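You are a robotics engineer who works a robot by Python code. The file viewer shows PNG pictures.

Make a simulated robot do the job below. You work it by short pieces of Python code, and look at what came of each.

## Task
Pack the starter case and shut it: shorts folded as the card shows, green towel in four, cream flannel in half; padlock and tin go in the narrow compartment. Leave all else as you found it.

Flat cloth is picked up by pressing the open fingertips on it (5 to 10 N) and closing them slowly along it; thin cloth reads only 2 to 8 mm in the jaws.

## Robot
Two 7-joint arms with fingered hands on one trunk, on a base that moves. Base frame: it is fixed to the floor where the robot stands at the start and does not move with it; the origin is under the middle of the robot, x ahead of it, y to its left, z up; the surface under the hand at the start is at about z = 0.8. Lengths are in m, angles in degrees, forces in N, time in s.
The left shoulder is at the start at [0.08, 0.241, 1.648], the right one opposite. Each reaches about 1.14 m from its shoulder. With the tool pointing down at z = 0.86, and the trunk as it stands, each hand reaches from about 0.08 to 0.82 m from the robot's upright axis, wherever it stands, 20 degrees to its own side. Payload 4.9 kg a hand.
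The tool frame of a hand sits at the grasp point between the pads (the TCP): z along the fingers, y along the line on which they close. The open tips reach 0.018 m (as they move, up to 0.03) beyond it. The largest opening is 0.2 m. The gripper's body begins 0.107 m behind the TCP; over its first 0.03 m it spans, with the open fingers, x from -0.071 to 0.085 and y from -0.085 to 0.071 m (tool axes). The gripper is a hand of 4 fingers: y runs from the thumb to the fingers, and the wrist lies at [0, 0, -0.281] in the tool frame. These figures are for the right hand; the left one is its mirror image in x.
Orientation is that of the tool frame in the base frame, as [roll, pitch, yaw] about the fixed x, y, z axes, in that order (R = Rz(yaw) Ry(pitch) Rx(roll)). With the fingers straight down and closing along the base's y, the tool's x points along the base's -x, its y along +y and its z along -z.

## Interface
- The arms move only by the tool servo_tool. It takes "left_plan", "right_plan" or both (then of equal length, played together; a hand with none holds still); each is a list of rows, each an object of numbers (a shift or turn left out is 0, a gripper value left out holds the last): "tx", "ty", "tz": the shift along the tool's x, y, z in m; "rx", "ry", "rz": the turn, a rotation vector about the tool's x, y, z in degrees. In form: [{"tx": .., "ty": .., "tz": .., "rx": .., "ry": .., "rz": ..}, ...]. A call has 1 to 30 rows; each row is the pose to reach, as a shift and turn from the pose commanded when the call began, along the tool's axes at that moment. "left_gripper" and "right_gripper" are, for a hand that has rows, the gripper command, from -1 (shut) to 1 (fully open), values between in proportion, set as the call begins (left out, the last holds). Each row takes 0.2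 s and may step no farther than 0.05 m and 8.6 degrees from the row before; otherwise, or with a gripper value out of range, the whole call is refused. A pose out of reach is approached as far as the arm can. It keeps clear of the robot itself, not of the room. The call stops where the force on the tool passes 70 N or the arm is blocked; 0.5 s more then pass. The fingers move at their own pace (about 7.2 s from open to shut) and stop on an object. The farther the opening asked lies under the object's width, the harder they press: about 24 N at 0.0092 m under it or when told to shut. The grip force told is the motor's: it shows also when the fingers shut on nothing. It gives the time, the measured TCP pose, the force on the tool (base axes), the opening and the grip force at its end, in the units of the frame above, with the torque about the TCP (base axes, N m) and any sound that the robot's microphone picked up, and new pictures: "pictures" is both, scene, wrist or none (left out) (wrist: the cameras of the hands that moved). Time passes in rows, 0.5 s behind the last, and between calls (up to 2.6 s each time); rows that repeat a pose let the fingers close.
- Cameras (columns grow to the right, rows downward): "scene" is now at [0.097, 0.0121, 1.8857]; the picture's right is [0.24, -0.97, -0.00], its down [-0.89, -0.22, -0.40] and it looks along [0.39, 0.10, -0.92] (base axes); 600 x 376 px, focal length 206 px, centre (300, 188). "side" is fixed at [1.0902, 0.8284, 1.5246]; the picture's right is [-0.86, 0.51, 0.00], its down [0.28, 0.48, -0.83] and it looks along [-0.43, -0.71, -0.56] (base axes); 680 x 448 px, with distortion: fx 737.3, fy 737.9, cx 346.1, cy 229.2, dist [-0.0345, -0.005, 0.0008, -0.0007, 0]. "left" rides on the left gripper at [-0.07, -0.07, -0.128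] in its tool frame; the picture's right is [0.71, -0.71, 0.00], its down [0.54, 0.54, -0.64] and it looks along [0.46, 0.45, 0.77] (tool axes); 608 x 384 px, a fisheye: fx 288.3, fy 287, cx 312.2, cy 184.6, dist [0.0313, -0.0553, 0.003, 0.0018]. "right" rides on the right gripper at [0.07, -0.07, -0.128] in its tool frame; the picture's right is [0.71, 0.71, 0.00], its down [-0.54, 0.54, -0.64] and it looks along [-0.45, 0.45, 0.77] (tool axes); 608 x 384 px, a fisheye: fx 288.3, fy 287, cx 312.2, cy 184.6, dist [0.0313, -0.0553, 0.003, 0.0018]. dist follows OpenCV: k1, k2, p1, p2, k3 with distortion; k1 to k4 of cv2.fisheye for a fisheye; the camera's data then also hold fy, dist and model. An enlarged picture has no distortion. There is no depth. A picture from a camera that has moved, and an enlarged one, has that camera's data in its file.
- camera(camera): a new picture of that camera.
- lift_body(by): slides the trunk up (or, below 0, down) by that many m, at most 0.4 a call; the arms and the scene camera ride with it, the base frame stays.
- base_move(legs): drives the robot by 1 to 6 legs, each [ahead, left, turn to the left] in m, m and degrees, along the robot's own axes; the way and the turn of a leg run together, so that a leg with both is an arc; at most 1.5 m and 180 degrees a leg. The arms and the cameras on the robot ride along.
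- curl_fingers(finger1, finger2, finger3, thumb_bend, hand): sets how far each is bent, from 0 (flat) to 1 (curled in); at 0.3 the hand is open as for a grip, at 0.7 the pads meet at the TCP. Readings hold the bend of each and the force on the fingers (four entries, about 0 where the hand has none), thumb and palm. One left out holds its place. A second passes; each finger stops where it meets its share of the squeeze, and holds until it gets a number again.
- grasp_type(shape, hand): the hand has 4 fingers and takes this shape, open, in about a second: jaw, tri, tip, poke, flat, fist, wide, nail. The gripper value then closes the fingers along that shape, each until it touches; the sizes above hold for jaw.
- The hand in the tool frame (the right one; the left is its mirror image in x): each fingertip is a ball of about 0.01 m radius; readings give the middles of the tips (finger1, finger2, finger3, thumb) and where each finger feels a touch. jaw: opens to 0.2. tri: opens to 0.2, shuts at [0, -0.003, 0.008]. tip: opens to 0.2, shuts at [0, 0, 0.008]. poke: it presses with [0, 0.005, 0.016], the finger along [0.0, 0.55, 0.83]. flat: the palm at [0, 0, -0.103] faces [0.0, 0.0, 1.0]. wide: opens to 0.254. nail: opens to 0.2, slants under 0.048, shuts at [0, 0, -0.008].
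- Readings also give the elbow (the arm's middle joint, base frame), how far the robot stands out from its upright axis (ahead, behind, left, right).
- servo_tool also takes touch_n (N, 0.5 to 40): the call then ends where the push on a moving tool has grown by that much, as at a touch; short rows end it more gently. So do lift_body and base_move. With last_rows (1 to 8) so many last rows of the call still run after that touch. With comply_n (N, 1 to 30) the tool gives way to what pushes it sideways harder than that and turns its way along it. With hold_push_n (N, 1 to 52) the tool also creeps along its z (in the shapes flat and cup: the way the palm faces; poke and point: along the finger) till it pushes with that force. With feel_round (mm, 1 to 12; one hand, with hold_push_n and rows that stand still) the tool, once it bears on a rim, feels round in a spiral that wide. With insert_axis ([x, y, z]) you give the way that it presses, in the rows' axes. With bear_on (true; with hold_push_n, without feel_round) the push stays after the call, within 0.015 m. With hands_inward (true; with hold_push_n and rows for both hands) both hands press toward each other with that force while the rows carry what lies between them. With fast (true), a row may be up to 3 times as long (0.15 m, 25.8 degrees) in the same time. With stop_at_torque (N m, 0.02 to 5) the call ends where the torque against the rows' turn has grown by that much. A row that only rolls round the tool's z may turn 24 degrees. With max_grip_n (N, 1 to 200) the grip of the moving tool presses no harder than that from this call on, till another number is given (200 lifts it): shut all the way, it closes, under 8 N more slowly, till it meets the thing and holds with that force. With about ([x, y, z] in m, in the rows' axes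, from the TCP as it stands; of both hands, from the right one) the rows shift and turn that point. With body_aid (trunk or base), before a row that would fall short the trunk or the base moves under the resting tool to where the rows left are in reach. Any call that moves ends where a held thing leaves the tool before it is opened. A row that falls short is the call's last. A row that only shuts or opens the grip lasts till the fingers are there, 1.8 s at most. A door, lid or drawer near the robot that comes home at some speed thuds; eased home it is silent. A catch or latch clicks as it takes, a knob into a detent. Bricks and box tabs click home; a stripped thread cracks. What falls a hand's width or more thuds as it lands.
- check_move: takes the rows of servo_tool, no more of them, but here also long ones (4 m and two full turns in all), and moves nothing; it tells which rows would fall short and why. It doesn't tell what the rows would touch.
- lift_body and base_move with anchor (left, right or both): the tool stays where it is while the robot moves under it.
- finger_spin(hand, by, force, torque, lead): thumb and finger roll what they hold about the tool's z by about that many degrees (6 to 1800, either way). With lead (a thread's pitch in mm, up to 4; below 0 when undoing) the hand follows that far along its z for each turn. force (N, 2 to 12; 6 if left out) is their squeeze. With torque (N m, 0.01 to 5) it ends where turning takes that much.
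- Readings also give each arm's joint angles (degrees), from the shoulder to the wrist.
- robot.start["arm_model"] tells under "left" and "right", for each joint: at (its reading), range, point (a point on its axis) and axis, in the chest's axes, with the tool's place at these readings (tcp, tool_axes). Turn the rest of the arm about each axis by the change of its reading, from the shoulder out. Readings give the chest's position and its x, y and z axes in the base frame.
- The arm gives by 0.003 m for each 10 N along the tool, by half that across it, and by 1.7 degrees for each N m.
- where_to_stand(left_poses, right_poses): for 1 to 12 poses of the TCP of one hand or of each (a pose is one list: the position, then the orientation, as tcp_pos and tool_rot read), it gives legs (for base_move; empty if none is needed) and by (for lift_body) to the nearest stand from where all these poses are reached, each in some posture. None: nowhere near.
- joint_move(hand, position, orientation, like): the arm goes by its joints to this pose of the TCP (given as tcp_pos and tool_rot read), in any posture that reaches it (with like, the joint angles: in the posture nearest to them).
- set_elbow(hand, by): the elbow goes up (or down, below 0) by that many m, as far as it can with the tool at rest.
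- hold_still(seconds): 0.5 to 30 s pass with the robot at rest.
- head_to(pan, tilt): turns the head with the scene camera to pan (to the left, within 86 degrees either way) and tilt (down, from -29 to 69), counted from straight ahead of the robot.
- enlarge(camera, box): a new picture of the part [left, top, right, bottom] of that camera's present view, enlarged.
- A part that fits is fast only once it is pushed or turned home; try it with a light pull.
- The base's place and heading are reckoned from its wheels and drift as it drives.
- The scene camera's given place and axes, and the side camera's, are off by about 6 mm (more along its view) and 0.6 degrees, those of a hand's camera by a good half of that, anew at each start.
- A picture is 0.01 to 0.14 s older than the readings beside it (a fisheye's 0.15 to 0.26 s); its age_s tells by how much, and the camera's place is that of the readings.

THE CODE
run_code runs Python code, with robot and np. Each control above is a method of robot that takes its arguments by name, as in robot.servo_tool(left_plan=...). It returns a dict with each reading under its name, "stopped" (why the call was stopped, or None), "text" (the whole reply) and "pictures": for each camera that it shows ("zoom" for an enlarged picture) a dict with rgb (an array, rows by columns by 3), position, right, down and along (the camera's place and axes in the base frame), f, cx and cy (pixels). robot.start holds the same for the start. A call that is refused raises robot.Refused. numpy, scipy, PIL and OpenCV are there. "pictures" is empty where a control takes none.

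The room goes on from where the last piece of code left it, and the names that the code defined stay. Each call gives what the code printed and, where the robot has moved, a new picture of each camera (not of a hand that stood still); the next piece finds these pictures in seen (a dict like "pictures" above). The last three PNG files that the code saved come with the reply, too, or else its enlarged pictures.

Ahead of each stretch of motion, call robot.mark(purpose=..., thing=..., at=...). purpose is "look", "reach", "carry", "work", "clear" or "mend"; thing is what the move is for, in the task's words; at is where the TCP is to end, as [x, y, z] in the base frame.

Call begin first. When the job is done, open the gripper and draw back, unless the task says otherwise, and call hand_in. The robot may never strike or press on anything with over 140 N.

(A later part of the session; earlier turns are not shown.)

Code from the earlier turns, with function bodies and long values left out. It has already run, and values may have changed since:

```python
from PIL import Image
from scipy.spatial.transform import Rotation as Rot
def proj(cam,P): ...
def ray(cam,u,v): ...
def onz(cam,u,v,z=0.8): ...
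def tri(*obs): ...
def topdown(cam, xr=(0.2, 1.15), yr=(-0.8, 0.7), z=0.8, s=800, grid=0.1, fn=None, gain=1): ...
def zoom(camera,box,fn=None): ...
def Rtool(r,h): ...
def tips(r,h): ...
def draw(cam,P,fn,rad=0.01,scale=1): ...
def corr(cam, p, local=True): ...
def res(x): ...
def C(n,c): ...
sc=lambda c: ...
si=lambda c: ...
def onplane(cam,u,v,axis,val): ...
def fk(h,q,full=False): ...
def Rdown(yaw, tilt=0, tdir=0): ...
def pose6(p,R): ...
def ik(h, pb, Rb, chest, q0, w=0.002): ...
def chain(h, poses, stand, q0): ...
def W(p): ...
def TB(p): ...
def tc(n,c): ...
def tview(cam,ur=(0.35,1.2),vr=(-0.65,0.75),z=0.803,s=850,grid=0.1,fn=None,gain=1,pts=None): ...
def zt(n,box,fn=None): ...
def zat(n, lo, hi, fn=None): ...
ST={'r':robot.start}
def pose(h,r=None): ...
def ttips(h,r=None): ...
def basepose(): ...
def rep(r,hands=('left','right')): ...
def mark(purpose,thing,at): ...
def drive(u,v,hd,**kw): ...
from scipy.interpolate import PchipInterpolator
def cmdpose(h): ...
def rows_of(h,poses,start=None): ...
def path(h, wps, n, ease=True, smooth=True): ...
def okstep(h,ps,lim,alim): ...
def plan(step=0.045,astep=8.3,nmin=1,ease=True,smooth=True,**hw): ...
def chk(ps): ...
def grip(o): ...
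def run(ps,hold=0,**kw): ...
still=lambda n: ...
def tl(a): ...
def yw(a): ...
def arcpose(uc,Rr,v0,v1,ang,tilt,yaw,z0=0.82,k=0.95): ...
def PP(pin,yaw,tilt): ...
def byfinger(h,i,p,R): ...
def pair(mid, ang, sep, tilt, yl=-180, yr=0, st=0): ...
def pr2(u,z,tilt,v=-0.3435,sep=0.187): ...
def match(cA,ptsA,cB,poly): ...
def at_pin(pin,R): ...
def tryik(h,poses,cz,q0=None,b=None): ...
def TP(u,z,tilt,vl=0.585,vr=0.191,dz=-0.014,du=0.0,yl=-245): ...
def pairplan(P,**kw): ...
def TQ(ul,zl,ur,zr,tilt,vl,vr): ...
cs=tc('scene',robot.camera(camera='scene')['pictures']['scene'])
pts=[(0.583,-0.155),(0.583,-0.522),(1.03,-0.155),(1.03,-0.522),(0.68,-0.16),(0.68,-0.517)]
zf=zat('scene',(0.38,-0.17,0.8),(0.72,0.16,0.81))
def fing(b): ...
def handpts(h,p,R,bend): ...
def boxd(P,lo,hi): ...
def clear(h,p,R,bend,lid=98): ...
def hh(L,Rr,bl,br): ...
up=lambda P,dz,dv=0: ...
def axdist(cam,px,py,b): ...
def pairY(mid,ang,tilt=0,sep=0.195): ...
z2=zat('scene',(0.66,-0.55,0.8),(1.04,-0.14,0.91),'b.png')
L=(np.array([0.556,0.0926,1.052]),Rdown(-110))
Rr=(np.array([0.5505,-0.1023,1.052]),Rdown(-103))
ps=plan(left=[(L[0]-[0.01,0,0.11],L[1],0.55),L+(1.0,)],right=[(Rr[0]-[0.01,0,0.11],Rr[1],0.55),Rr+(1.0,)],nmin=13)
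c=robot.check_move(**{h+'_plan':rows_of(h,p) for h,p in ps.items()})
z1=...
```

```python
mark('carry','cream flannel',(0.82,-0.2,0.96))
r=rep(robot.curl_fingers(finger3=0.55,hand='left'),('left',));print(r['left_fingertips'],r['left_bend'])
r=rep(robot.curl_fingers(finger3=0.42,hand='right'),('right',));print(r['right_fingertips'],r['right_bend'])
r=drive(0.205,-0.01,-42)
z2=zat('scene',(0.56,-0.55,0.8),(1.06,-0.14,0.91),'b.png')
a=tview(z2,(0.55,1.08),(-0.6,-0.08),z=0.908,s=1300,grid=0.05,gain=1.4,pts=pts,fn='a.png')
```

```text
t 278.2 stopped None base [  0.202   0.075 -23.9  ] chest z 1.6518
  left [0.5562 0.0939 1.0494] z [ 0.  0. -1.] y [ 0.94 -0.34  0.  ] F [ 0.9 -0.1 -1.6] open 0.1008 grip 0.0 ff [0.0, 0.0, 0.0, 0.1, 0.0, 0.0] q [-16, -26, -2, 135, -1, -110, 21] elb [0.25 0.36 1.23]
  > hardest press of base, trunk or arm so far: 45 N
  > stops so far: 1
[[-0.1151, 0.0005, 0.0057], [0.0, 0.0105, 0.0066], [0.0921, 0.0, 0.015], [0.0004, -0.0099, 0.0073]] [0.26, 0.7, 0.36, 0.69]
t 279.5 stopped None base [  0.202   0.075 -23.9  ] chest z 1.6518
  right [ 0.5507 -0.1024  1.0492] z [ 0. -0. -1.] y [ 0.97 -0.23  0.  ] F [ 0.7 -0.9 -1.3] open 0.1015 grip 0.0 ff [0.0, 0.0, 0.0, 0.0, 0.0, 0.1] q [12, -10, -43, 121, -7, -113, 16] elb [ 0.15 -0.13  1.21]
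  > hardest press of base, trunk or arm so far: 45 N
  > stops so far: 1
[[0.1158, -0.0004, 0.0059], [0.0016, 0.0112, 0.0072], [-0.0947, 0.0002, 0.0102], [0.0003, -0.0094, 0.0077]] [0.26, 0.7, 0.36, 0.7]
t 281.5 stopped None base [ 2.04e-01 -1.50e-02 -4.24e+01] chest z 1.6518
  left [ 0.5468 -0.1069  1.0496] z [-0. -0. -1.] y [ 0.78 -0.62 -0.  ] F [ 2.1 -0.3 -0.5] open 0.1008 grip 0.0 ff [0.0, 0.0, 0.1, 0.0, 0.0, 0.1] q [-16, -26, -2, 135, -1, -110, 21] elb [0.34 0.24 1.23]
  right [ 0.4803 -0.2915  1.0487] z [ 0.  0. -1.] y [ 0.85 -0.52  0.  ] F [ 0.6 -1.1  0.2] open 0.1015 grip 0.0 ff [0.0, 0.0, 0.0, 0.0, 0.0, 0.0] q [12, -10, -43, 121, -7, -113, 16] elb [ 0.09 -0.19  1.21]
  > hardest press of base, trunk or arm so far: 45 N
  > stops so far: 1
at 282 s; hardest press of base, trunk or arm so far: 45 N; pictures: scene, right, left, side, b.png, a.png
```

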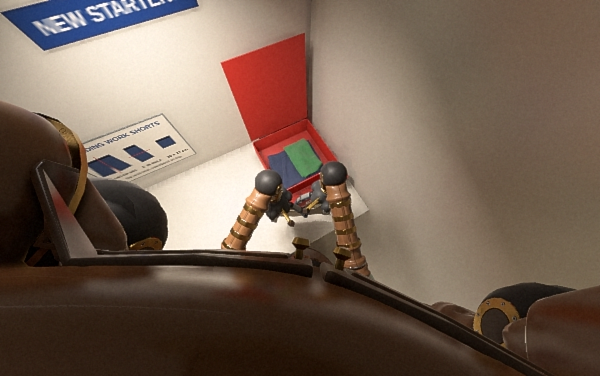

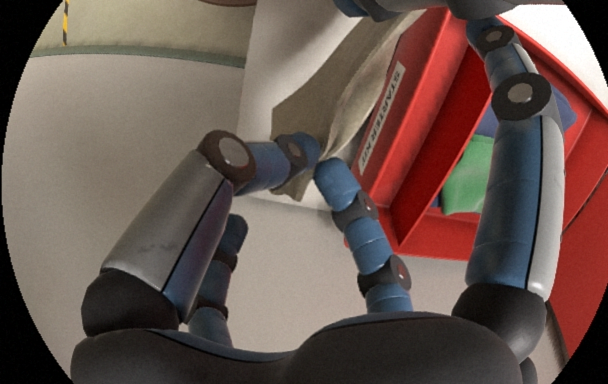

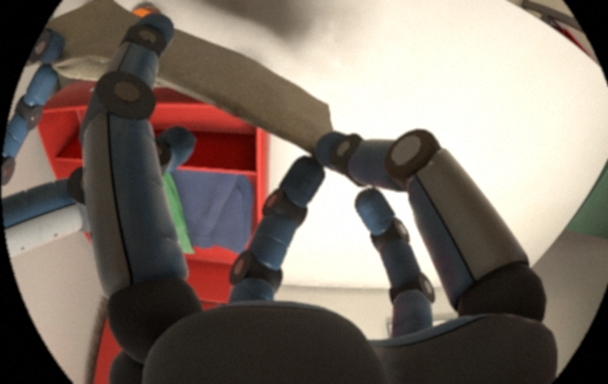

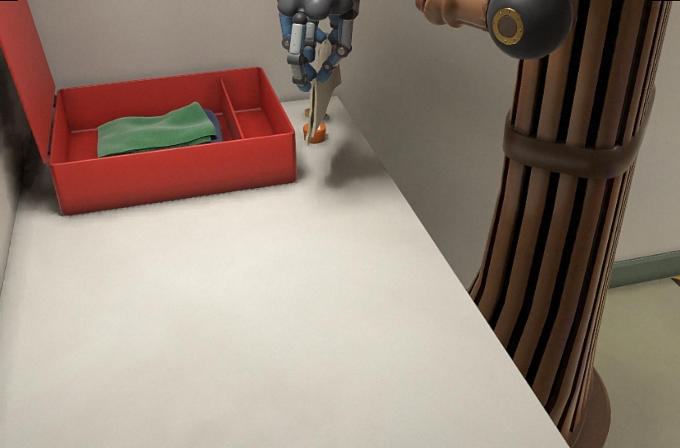

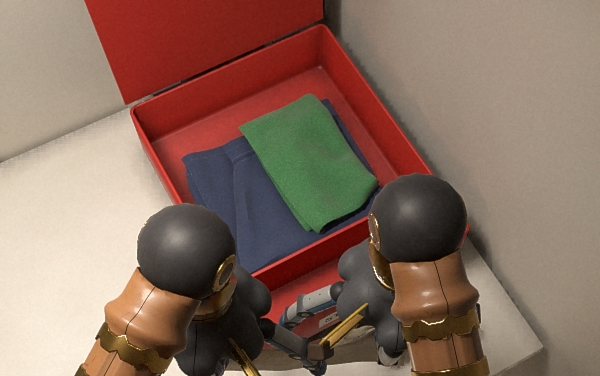

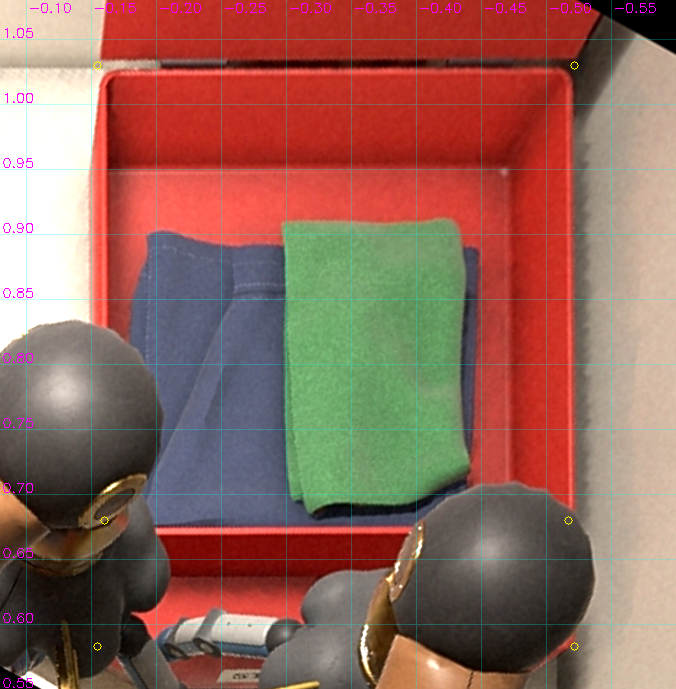

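```python
for px in [(325,370),(346,348)]:
    d=ray(z1,*px);print((z1['position']+d*(0.115-z1['position'][1])/d[1]).round(3))
ST['r']={**ST['r']};print(ST['r']['left_bend'],ST['r']['right_bend'])
def pp(way,n,sep=0.196):
    # way: list of (mid,ang,tilt,frac); dense so that the gap between the hands stays the same
    pl,Rl=cmdpose('left');pr,Rr_=cmdpose('right');m0=(pl+pr)/2;a0=np.degrees(np.arctan2(*(pr-pl)[[1,0]]));a0=a0-360 if a0>90 else a0
    s=np.r_[0,[w[3] for w in way]];X=np.array([np.r_[m0,a0,TILT[0]]]+[np.r_[w[0],w[1],w[2]] for w in way])
    t=np.arange(1,n+1)/n;t=0.6*t+0.4*(0.5-0.5*np.cos(np.pi*t));Y=PchipInterpolator(s,X)(t)
    P=[pairY(y[:3],y[3],y[4],sep) for y in Y];return {'left':[p[0] for p in P],'right':[p[1] for p in P]}
TILT=[0]
ps=pp([((0.66,-0.2,1.052),-145,-3,0.4),((0.805,-0.205,1.02),-178,-8,0.8),((0.823,-0.205,0.955),-180,-10,1.0)],22)
print([okstep(h,ps[h],0.048,8.5) for h in ps]);c=chk(ps)
BL=[0.26,.7,.55,.7];BR=[.26,.7,.42,.7]
print([min(clear('left',*p,BL).values()) for p in ps['left']],[min(clear('right',*p,BR).values()) for p in ps['right']])
P=[pairY((0.823,-0.205,0.93),-180,-10,.196),pairY((0.823,-0.285,0.875),-180,-14,.196)]
c=robot.check_move(left_plan=rows_of('left',ps['left'][3::3]+[p[0] for p in P]),right_plan=rows_of('right',ps['right'][3::3]+[p[1] for p in P]));print(c['text'].split('\n')[0])
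for p in P: print(clear('left',*p[0],BL),clear('right',*p[1],BR))
```

```text
[0.59  0.115 0.914]
[0.572 0.115 0.931]
[0.26, 0.7, 0.55, 0.69] [0.26, 0.7, 0.42, 0.7]
[True, True]
22 rows: left hand would fall short: row 12, 13, 14, 15, 16, 17, 18, 19, 20, 21, 22 (row 12: joint 1 at its end (1 is at the shoulder); short by 0.016 m and 3.0 degrees; another posture of the arm reaches the last pose; with body_aid the robot looks for a place from which the rows are in reach)
left fingertips at the last pose, as now bent (base frame): [[0.735, -0.385, 0.956], [0.825, -0.458, 0.947], [0.869, -0.476, 0.945], [0.836, -0.441, 0.95]]
right fingertips at the last pose, as now bent (base frame): [[0.744, -0.449, 0.945], [0.637, -0.407, 0.946], [0.57, -0.359, 0.95], [0.645, -0.387, 0.948]]
[0.129, 0.129, 0.128, 0.128, 0.127, 0.127, 0.126, 0.125, 0.125, 0.124, 0.121, 0.118, 0.111, 0.089, 0.072, 0.059, 0.051, 0.044, 0.038, 0.033, 0.03, 0.027] [0.128, 0.127, 0.126, 0.126, 0.128, 0.131, 0.128, 0.126, 0.125, 0.125, 0.125, 0.123, 0.116, 0.111, 0.107, 0.104, 0.097, 0.086, 0.074, 0.06, 0.048, 0.037]
left hand would fall short: row 4, 5, 6, 7, 8, 9 (row 4: joint 1 at its end (1 is at the shoulder); short by 0.046 m and 9.0 degrees; another posture of the arm reaches the last pose; with body_aid the robot looks for a place from which the rows are in reach)
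{'left': 0.012, 'right': 0.242, 'front': 0.213, 'back': 0.039, 'div': 0.121, 'lid': 0.024, 'wall': 0.103, 'table': 0.108} {'left': 0.019, 'right': 0.241, 'front': 0.049, 'back': 0.173, 'div': 0.024, 'lid': 0.18, 'wall': 0.267, 'table': 0.11}
{'left': 0.071, 'right': 0.148, 'front': 0.211, 'back': 0.009, 'div': 0.117, 'lid': 0.016, 'wall': 0.103, 'table': 0.052} {'left': 0.069, 'right': 0.146, 'front': 0.037, 'back': 0.173, 'div': 0.016, 'lid': 0.186, 'wall': 0.267, 'table': 0.053}
at 283 s; hardest press of base, trunk or arm so far: 45 N; pictures: scene, side
```

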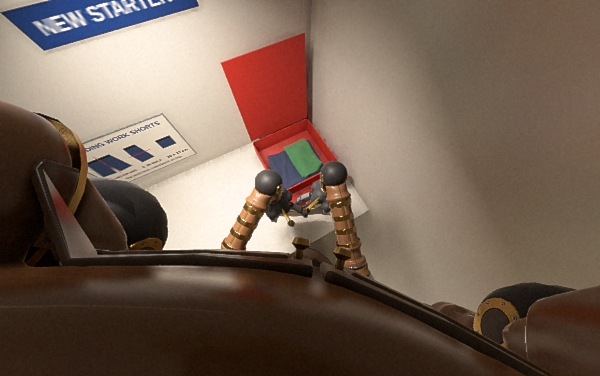

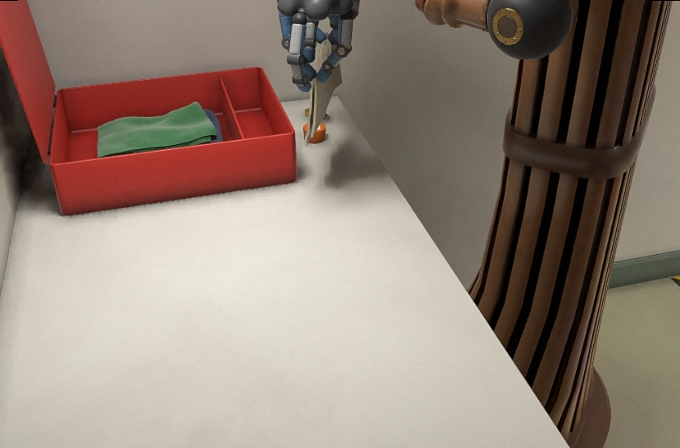

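```python
fin=[pairY((0.823,-0.205,0.945),-180,-6,.196),pairY((0.823,-0.285,0.875),-180,-12,.196)]
for t1,t2 in [(10,5),(15,8),(20,12),(28,18)]:
  for a1 in (-135,-150):
    ps=pp([((0.56,-0.2,1.058),-118,t1*0.7,0.18),((0.67,-0.2,1.058),a1,t1,0.45),((0.805,-0.21,1.03),-177,t2,0.8),((0.823,-0.21,0.965),-180,0,1.0)],24)
    c=robot.check_move(left_plan=rows_of('left',ps['left']+[p[0] for p in fin]),right_plan=rows_of('right',ps['right']+[p[1] for p in fin]));print(t1,t2,a1,c['text'].split('\n')[0][:260])
```

```text
10 5 -135 every row is in reach
10 5 -150 every row is in reach
15 8 -135 every row is in reach
15 8 -150 every row is in reach
20 12 -135 every row is in reach
20 12 -150 every row is in reach
28 18 -135 every row is in reach
28 18 -150 every row is in reach
at 283 s; hardest press of base, trunk or arm so far: 45 N; pictures: scene, side
```

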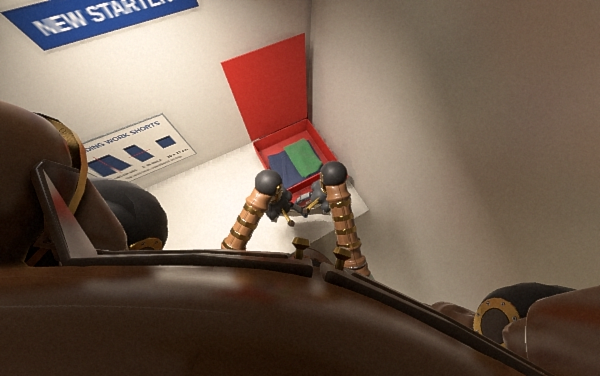

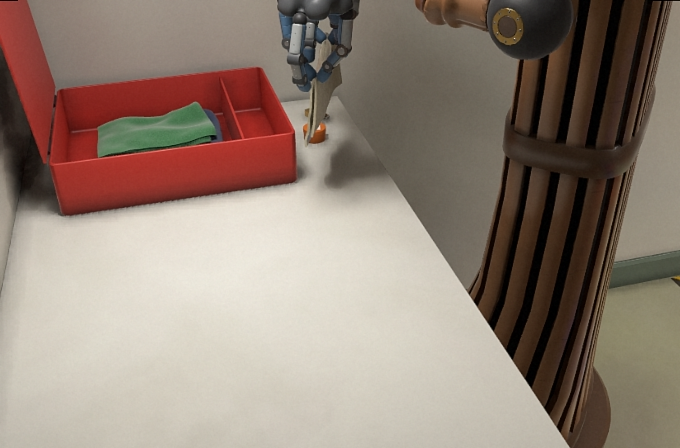

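```python
ps=pp([((0.56,-0.2,1.06),-118,13,0.18),((0.67,-0.2,1.06),-142,18,0.45),((0.80,-0.21,1.04),-177,10,0.8),((0.822,-0.21,0.975),-180,0,1.0)],24)
print([okstep(h,ps[h],0.048,8.5) for h in ps],min(min(clear('left',*p,BL).values()) for p in ps['left']),min(min(clear('right',*p,BR).values()) for p in ps['right']))
c=chk(ps)
if 'every row is in reach' in c['text']:
    mark('carry','cream flannel',(0.822,-0.21,0.975))
    r=run(ps,hold=1);TILT[0]=0
    z1=zat('side',(0.62,-0.4,0.8),(1.06,-0.14,1.05),'a.png')
    z2=zat('scene',(0.62,-0.4,0.8),(1.06,-0.14,1.0),'b.png')
```

```text
[True, True] 0.032 0.055
24 rows: every row is in reach
left fingertips at the last pose, as now bent (base frame): [[0.732, -0.39, 0.969], [0.822, -0.464, 0.968], [0.866, -0.482, 0.967], [0.833, -0.447, 0.968]]
right fingertips at the last pose, as now bent (base frame): [[0.741, -0.455, 0.969], [0.635, -0.413, 0.968], [0.567, -0.364, 0.967], [0.643, -0.393, 0.967]]
t 289.2 stopped None base [ 2.04e-01 -1.50e-02 -4.24e+01] chest z 1.6522
  left [ 0.921  -0.2099  0.9759] z [ 0. -0. -1.] y [-0.32 -0.95  0.  ] F [ 0.8 -0.8 -0.1] open 0.1008 grip 0.0 ff [0.0, 0.1, 0.0, 0.1, 0.0, 0.0] q [-11, 18, 27, 82, -8, -98, -82] elb [ 0.54 -0.02  1.24]
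  right [ 0.7246 -0.209   0.975 ] z [-0. -0. -1.] y [-0.2  -0.98  0.  ] F [ 1.1 -0.7 -0.3] open 0.1013 grip 0.1 ff [0.0, 0.1, 0.0, 0.0, 0.1, 0.1] q [-18, 26, -42, 74, 17, -94, 118] elb [ 0.32 -0.31  1.27]
  > left joints allow a turn about the tool's z of: [90.0, -10.0]
  > right joints allow a turn about the tool's z of: [60.0, -320.0]
  > hardest press of base, trunk or arm so far: 45 N
  > stops so far: 1
at 290 s; hardest press of base, trunk or arm so far: 45 N; pictures: scene, right, left, side, a.png, b.png
```

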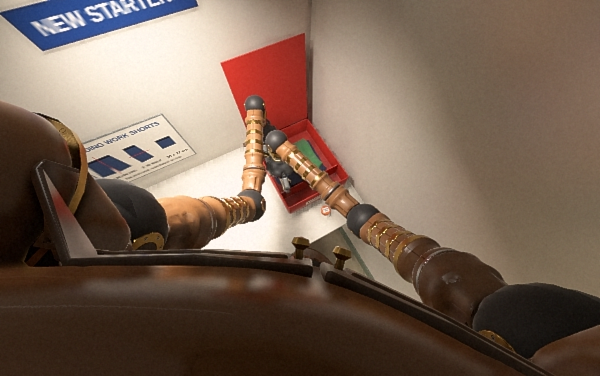

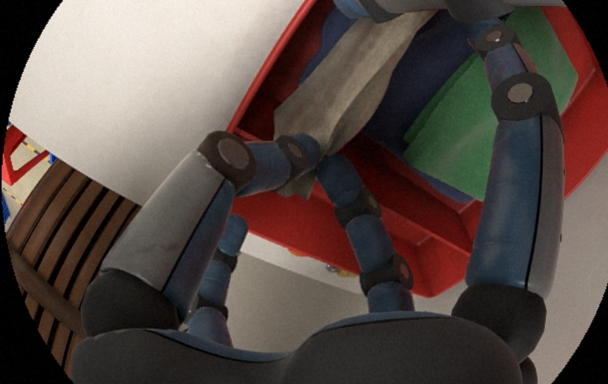

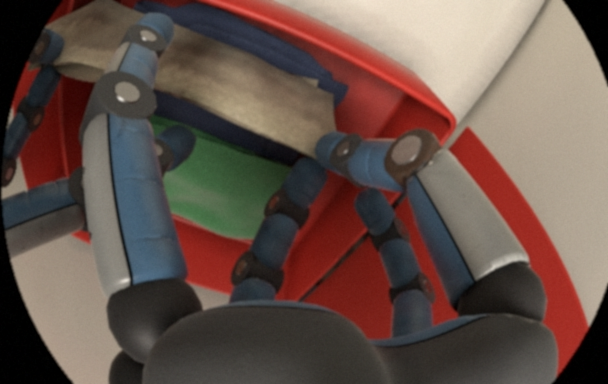

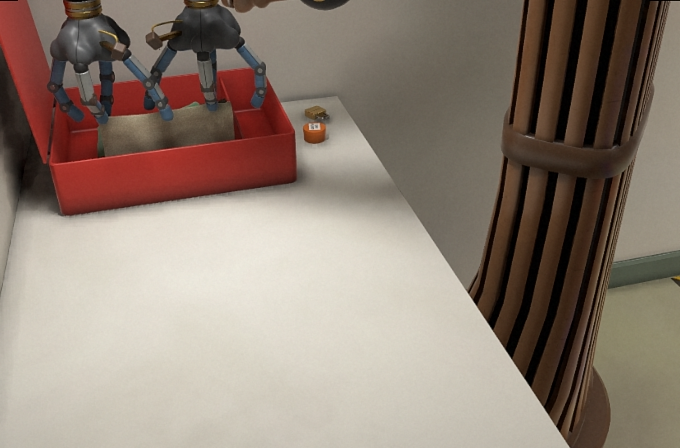

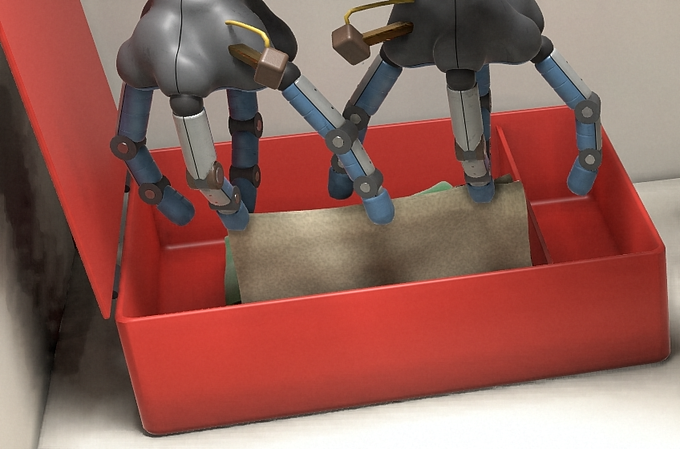

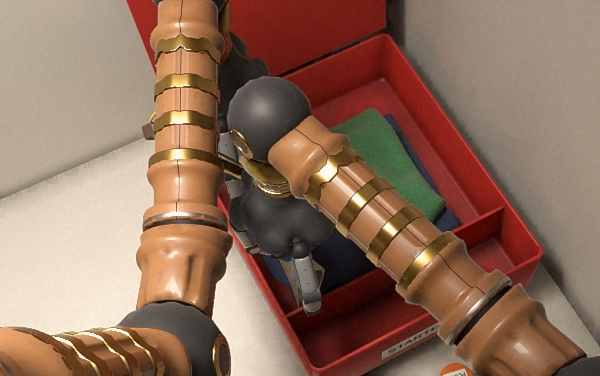

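```python
ps=pp([((0.823,-0.203,0.953),-180,-3,0.22),((0.823,-0.228,0.939),-180,-6,0.45),((0.823,-0.262,0.912),-180,-9,0.74),((0.823,-0.289,0.882),-180,-12,1.0)],14)
print([okstep(h,ps[h],0.048,8.5) for h in ps],[min(clear('left',*p,BL).values()) for p in ps['left']],min(min(clear('right',*p,BR).values()) for p in ps['right']))
c=chk(ps)
if 'every row is in reach' in c['text']:
    mark('carry','cream flannel',(0.823,-0.289,0.882))
    r=run(ps,hold=1);TILT[0]=-12
    z1=zat('side',(0.62,-0.4,0.8),(1.06,-0.14,0.98),'a.png')
    cl=tc('left',robot.camera(camera='left')['pictures']['left']);cr=tc('right',robot.camera(camera='right')['pictures']['right'])
    Image.fromarray(np.hstack([tview(c_,(0.65,1.03),(-0.4,-0.13),z=0.83,s=1900,grid=0.05,gain=1.6) for c_ in (cl,cr)])).save('b.png')
```

```text
[True, True] [0.03, 0.029, 0.028, 0.027, 0.026, 0.026, 0.025, 0.024, 0.023, 0.021, 0.02, 0.019, 0.016, 0.012] 0.016
14 rows: every row is in reach
left fingertips at the last pose, as now bent (base frame): [[0.711, -0.466, 0.883], [0.802, -0.539, 0.872], [0.845, -0.555, 0.87], [0.812, -0.521, 0.876]]
right fingertips at the last pose, as now bent (base frame): [[0.72, -0.53, 0.871], [0.617, -0.488, 0.872], [0.546, -0.44, 0.877], [0.621, -0.47, 0.876]]
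t 292.9 stopped None base [ 2.04e-01 -1.50e-02 -4.24e+01] chest z 1.6522
  left [ 0.9208 -0.2886  0.8809] z [-0.    0.21 -0.98] y [-0.32 -0.93 -0.2 ] F [0.7 0.3 0.6] open 0.1008 grip 0.2 ff [0.0, 0.0, 0.0, 0.1, 0.0, 0.1] q [-9, 34, 21, 42, -22, -82, -69] elb [ 0.61 -0.1   1.31]
  right [ 0.725  -0.2889  0.8815] z [ 0.    0.21 -0.98] y [-0.2  -0.96 -0.2 ] F [-0.2 -0.3 -0.3] open 0.1015 grip 0.1 ff [0.0, 0.1, 0.1, 0.0, 0.1, 0.0] q [-14, 28, -36, 56, 28, -79, 100] elb [ 0.32 -0.34  1.27]
  > left joints allow a turn about the tool's z of: [110.0, -250.0]
  > right joints allow a turn about the tool's z of: [80.0, -290.0]
  > hardest press of base, trunk or arm so far: 45 N
  > stops so far: 1
at 293 s; hardest press of base, trunk or arm so far: 45 N; pictures: scene, right, left, side, a.png, b.png
```

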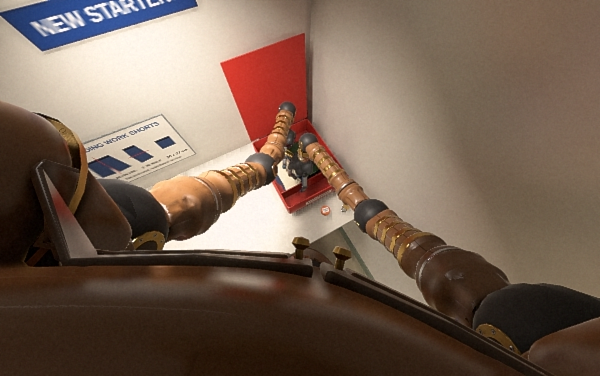

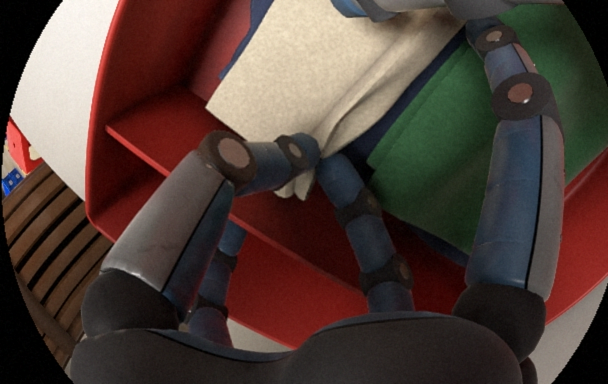

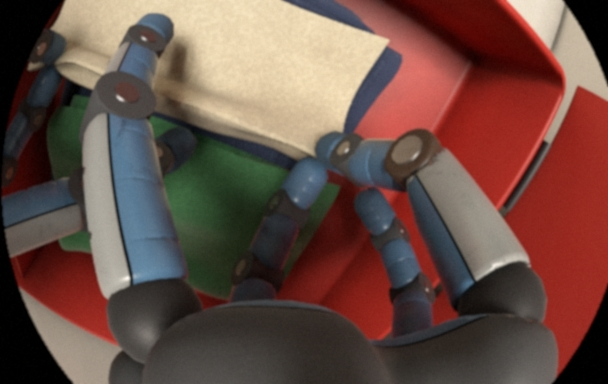

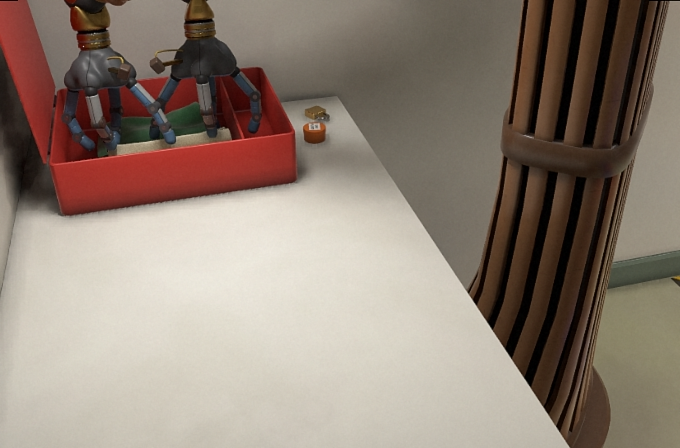

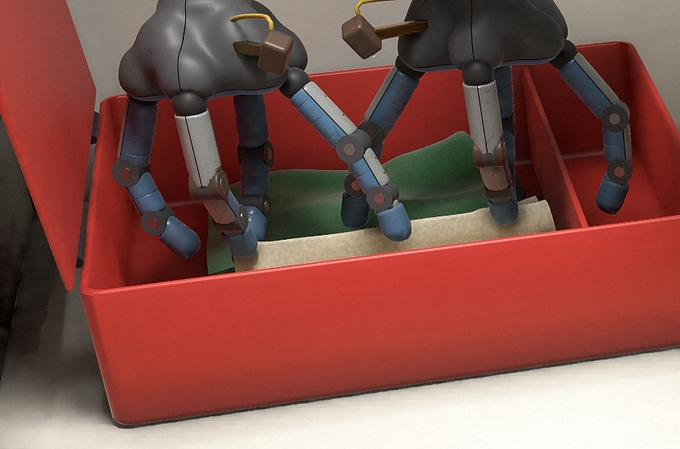

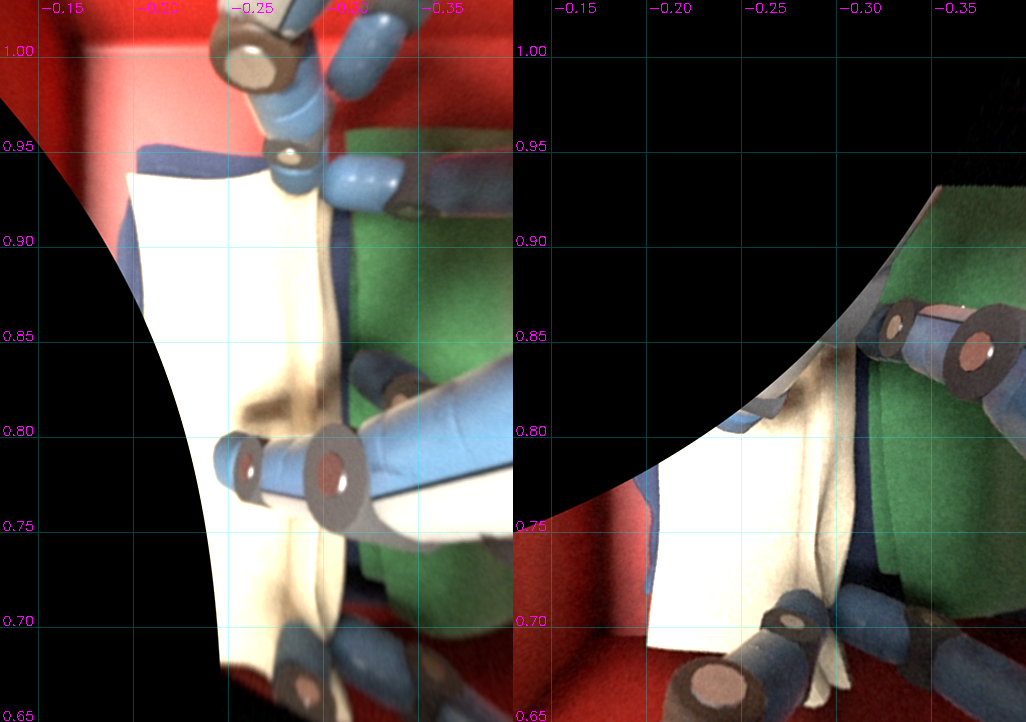

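```python
mark('clear','cream flannel',(0.823,-0.289,0.882))
r=rep(robot.curl_fingers(finger2=0.61,thumb_bend=0.65,hand='left'),('left',))
r=rep(robot.curl_fingers(finger2=0.61,thumb_bend=0.65,hand='right'),('right',))
z1=zat('side',(0.62,-0.4,0.8),(1.06,-0.14,0.98),'a.png')
cl=tc('left',robot.camera(camera='left')['pictures']['left']);cr=tc('right',robot.camera(camera='right')['pictures']['right'])
Image.fromarray(np.hstack([tview(c_,(0.65,1.03),(-0.4,-0.13),z=0.835,s=1900,grid=0.05,gain=1.0) for c_ in (cl,cr)])).save('b.png')
z3=zat('right',(0.68,-0.34,0.81),(0.80,-0.18,0.86),'c.png')
```

```text
t 294.1 stopped None base [ 2.04e-01 -1.50e-02 -4.24e+01] chest z 1.6522
  left [ 0.9208 -0.2885  0.8808] z [-0.    0.21 -0.98] y [-0.32 -0.93 -0.2 ] F [0.7 0.3 0.7] open 0.1027 grip 0.0 ff [0.1, 0.0, 0.0, 0.0, 0.1, 0.0] q [-9, 34, 21, 42, -22, -82, -69] elb [ 0.61 -0.1   1.31]
  > hardest press of base, trunk or arm so far: 45 N
  > stops so far: 1
t 295.4 stopped None base [ 2.04e-01 -1.50e-02 -4.24e+01] chest z 1.6522
  right [ 0.7249 -0.289   0.8815] z [ 0.    0.21 -0.98] y [-0.2  -0.96 -0.2 ] F [-0.2 -0.3 -0.4] open 0.1032 grip 0.0 ff [0.1, 0.0, 0.0, 0.1, 0.0, 0.1] q [-14, 28, -36, 56, 28, -79, 100] elb [ 0.32 -0.34  1.27]
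  > hardest press of base, trunk or arm so far: 45 N
  > stops so far: 1
at 296 s; hardest press of base, trunk or arm so far: 45 N; pictures: scene, side, a.png, b.png, c.png
```

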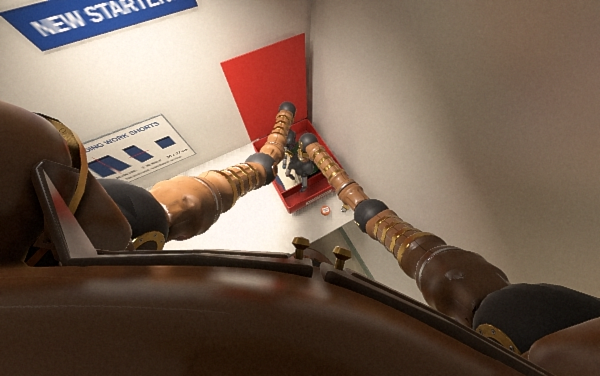

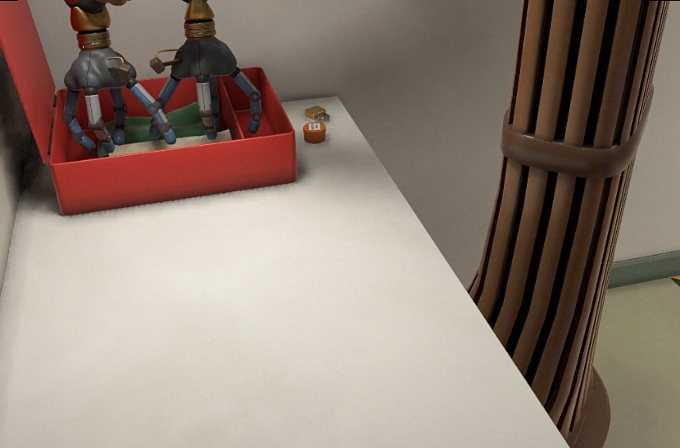

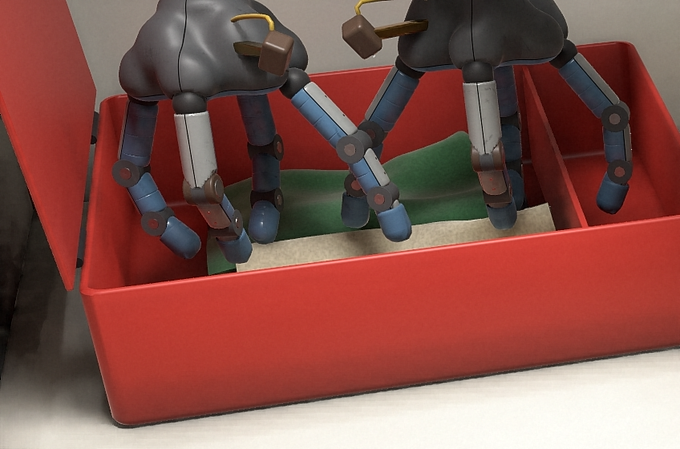

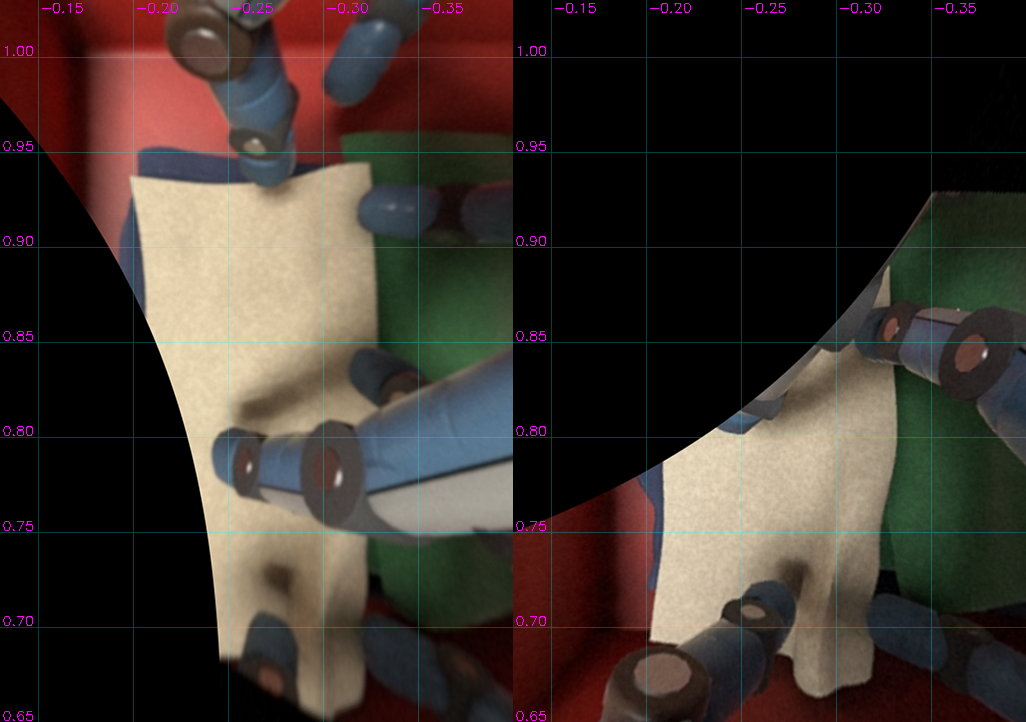

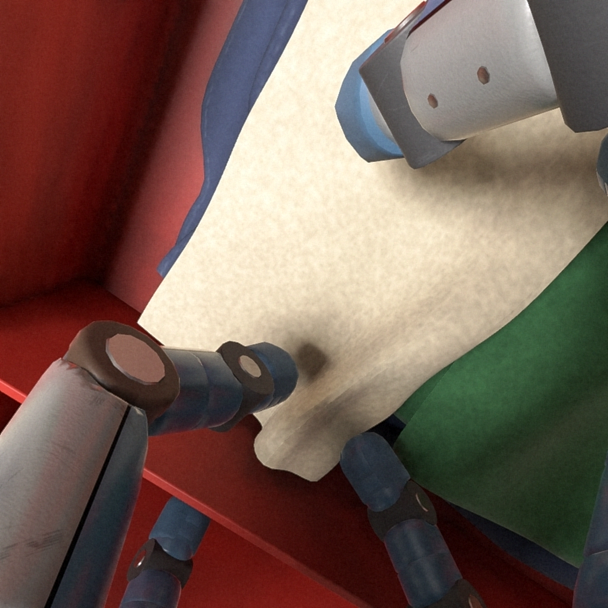

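```python
zw=zt('scene',[200,10,360,150],'a.png')
zl=zt('side',[0,0,130,220],'b.png')
print(zw['rgb'].shape,zl['rgb'].shape)
def Rlid(th,beta,rho,gam=0):
    t=np.radians(th);e=np.array([-np.cos(t),0,np.sin(t)]);n=np.array([np.sin(t),0,np.cos(t)]);v=np.array([0,1.,0]);b=np.radians(beta)
    z=-v*np.cos(b)+n*np.sin(b);y=n*np.cos(b)+v*np.sin(b);R=np.c_[np.cross(y,z),y,z]
    g=np.radians(gam);R=Rot.from_rotvec(np.cross(z,-e)*g).as_matrix()@R
    return R@Rot.from_euler('z',rho,degrees=True).as_matrix()
HINGE=np.array([1.032,0,0.912])
def lidpt(th,r,v,nn=0):
    t=np.radians(th);return HINGE+r*np.array([-np.cos(t),0,np.sin(t)])+nn*np.array([np.sin(t),0,np.cos(t)])+[0,v,0]
for rho in (45,135,-45,-135):
    print('rho',rho)
    P=[((0.9,-0.2,1.0),Rdown(-198,5,90)),((0.95,-0.08,1.18),Rlid(98,40,rho,25))]+[at_pin(lidpt(th,r_,-0.18),Rlid(th,be,rho)) for th,r_,be in [(98,0.33,40),(75,0.35,30),(45,0.38,12),(20,0.39,0),(3,0.39,-8)]]
    tryik('left',P,1.652)
```

```text
(376, 600, 3) (449, 680, 3)
rho 45
1.652 left [ 0.9 -0.2  1. ] [ -11.   18.   23.   85.  -12. -104.  -80.] 0.0 0.0 [ 0.54 -0.01  1.24]
1.652 left [ 0.95 -0.08  1.18] [ 13.  -9.  27. 120.  48. -70.   4.] 0.0 0.0 [0.4  0.15 1.2 ]
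1.652 left [ 1.07 -0.17  1.24] [ 10.   3.  25. 101.  68. -47. -15.] 0.0 0.0 [0.48 0.1  1.21]
1.652 left [ 0.94 -0.17  1.25] [ 13. -11.  20. 107.  98. -50. -55.] 0.0 0.0 [0.39 0.15 1.21]
1.652 left [ 0.76 -0.17  1.18] [ 13. -21.  18. 105. 107. -71. -99.] 0.0 0.0 [0.32 0.19 1.22]
1.652 left [ 0.67 -0.17  1.05] [  11.  -25.   16.   93.  102.  -77. -136.] 0.0 0.0 [0.3  0.2  1.23]
1.652 left [ 0.64 -0.17  0.93] [  11.  -22.   15.   80.   97.  -74. -162.] 0.0 0.0 [0.32 0.19 1.22]
rho 135
1.652 left [ 0.9 -0.2  1. ] [ -11.   18.   23.   85.  -12. -104.  -80.] 0.0 0.0 [ 0.54 -0.01  1.24]
1.652 left [ 0.95 -0.08  1.18] [  7. -10.  32. 120.  48. -69. -85.] 0.0 0.0 [0.4  0.15 1.21]
1.652 left [ 1.07 -0.17  1.24] [   5.    3.   30.  101.   68.  -47. -105.] 0.0 0.0 [0.48 0.09 1.21]
1.652 left [ 0.94 -0.17  1.25] [   8.  -11.   24.  107.   98.  -49. -146.] 0.0 0.0 [0.39 0.16 1.21]
1.652 left [ 0.76 -0.17  1.18] [  53.  -20.   -7.  112.   90.  -86. -170.] 0.028 9.2 [0.31 0.09 1.22]
1.652 left [ 0.67 -0.17  1.05] [ -81.  -54.   26.   93.   25.   44. -112.] 0.0 0.0 [0.63 0.38 1.36]
1.652 left [ 0.64 -0.17  0.93] [ -81.  -45.   25.   80.   18.   42. -126.] 0.0 0.0 [0.6  0.35 1.31]
rho -45
1.652 left [ 0.9 -0.2  1. ] [ -11.   18.   23.   85.  -12. -104.  -80.] 0.0 0.0 [ 0.54 -0.01  1.24]
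1.652 left [ 0.95 -0.08  1.18] [ -70.  -64.   54.  120.    6.  -21. -170.] 0.007 2.6 [0.6  0.46 1.43]
1.652 left [ 1.07 -0.17  1.24] [ -79.  -44.   72.  101.   -7.   -2. -170.] 0.0 0.0 [0.62 0.35 1.32]
1.652 left [ 0.94 -0.17  1.25] [ -51.  -32.   57.  107.  -41.   22. -170.] 0.0 0.0 [0.47 0.33 1.26]
1.652 left [ 0.76 -0.17  1.18] [  52.  -20.   -7.  112.  -90.   86. -170.] 0.028 9.2 [0.31 0.09 1.22]
1.652 left [ 0.67 -0.17  1.05] [ -82.  -54.   26.   93. -155.  -44. -112.] 0.0 0.0 [0.63 0.38 1.36]
1.652 left [ 0.64 -0.17  0.93] [ -81.  -45.   25.   80. -162.  -42. -126.] 0.0 0.0 [0.6  0.35 1.31]
rho -135
1.652 left [ 0.9 -0.2  1. ] [ -11.   18.   23.   85.  -12. -104.  -80.] 0.0 0.0 [ 0.54 -0.01  1.24]
1.652 left [ 0.95 -0.08  1.18] [ -18.  -14.   52.  120.   50.  -64. -170.] 0.0 0.0 [0.41 0.2  1.21]
1.652 left [ 1.07 -0.17  1.24] [ -75.  -34.   79.  101.   74.  -11. -170.] 0.0 0.0 [0.57 0.31 1.28]
1.652 left [ 0.94 -0.17  1.25] [ -75.  -55.   51.  107.   53.   27. -158.] 0.0 0.0 [0.61 0.41 1.37]
1.652 left [ 0.76 -0.17  1.18] [ -74.  -57.   36.  105.   25.   40. -170.] 0.0 0.0 [0.6  0.42 1.38]
1.652 left [ 0.67 -0.17  1.05] [ -58.  -44.   31.   93.  -18.   43. -170.] 0.0 0.0 [0.5  0.39 1.31]
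1.652 left [ 0.64 -0.17  0.93] [ -31.  -29.   28.   80.  -56.   54. -170.] 0.0 0.0 [0.39 0.3  1.24]
at 296 s; hardest press of base, trunk or arm so far: 45 N; pictures: a.png, b.png
```

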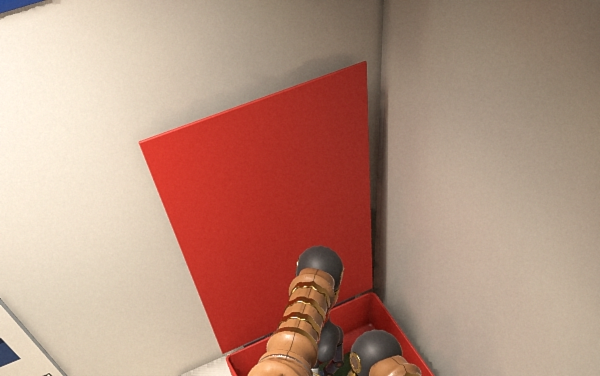

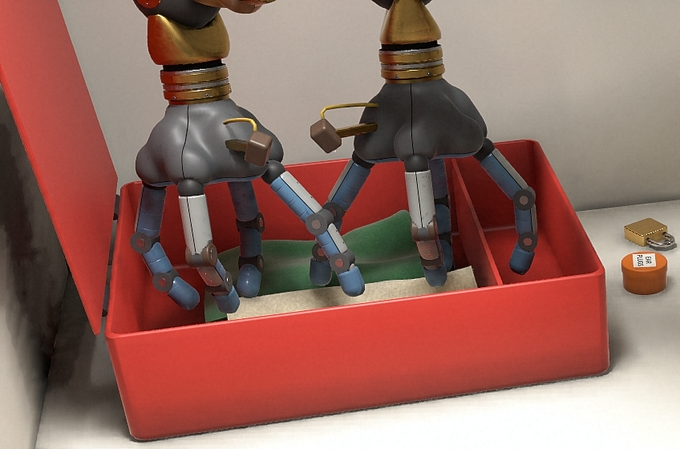

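```python
def onplane(cam,px,py,ax,val):
    d=ray(cam,px,py);return (cam['position']+d*(val-cam['position'][ax])/d[ax]).round(4)
for px in [(381,5),(383,100),(385,200),(387,280)]: print(px,onplane(zw,*px,0,1.118))
print('lid corners',onplane(zw,139,142,1,-0.157),onplane(zw,366,61,1,-0.52),onplane(zw,139,142,0,1.095),onplane(zw,366,61,0,1.095))
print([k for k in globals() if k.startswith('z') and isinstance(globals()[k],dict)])
```

```text
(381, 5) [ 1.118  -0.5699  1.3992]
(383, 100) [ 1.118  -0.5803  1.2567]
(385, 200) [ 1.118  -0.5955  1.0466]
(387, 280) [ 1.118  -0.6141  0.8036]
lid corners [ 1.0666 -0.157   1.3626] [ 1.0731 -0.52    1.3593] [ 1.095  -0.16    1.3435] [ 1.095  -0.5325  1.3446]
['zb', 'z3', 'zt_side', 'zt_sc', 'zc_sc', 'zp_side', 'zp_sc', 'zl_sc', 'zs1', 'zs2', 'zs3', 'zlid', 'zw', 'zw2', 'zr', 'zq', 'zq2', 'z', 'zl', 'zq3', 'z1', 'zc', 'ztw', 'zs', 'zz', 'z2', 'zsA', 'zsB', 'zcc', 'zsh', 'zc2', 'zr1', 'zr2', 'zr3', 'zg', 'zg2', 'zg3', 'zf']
at 296 s; hardest press of base, trunk or arm so far: 45 N; pictures: none, as the robot has not moved
```

```python
print(zf['position'],z2['position'])
tview(cs,(-0.2,0.7),(-0.9,-0.2),z=0.0,s=900,grid=0.05,fn='a.png',gain=1.5)
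c_=tc('scene',robot.camera(camera='scene')['pictures']['scene'])
zk=zt('scene',[290,200,400,290],'b.png')
tview(zk,(0.0,0.9),(-0.9,-0.2),z=0.0,s=900,grid=0.05,fn='c.png',gain=1.5);
```

```text
[0.2957622  0.04193025 1.88773981] [ 0.28692448 -0.07242212  1.8887425 ]
at 296 s; hardest press of base, trunk or arm so far: 45 N; pictures: a.png, b.png, c.png
```

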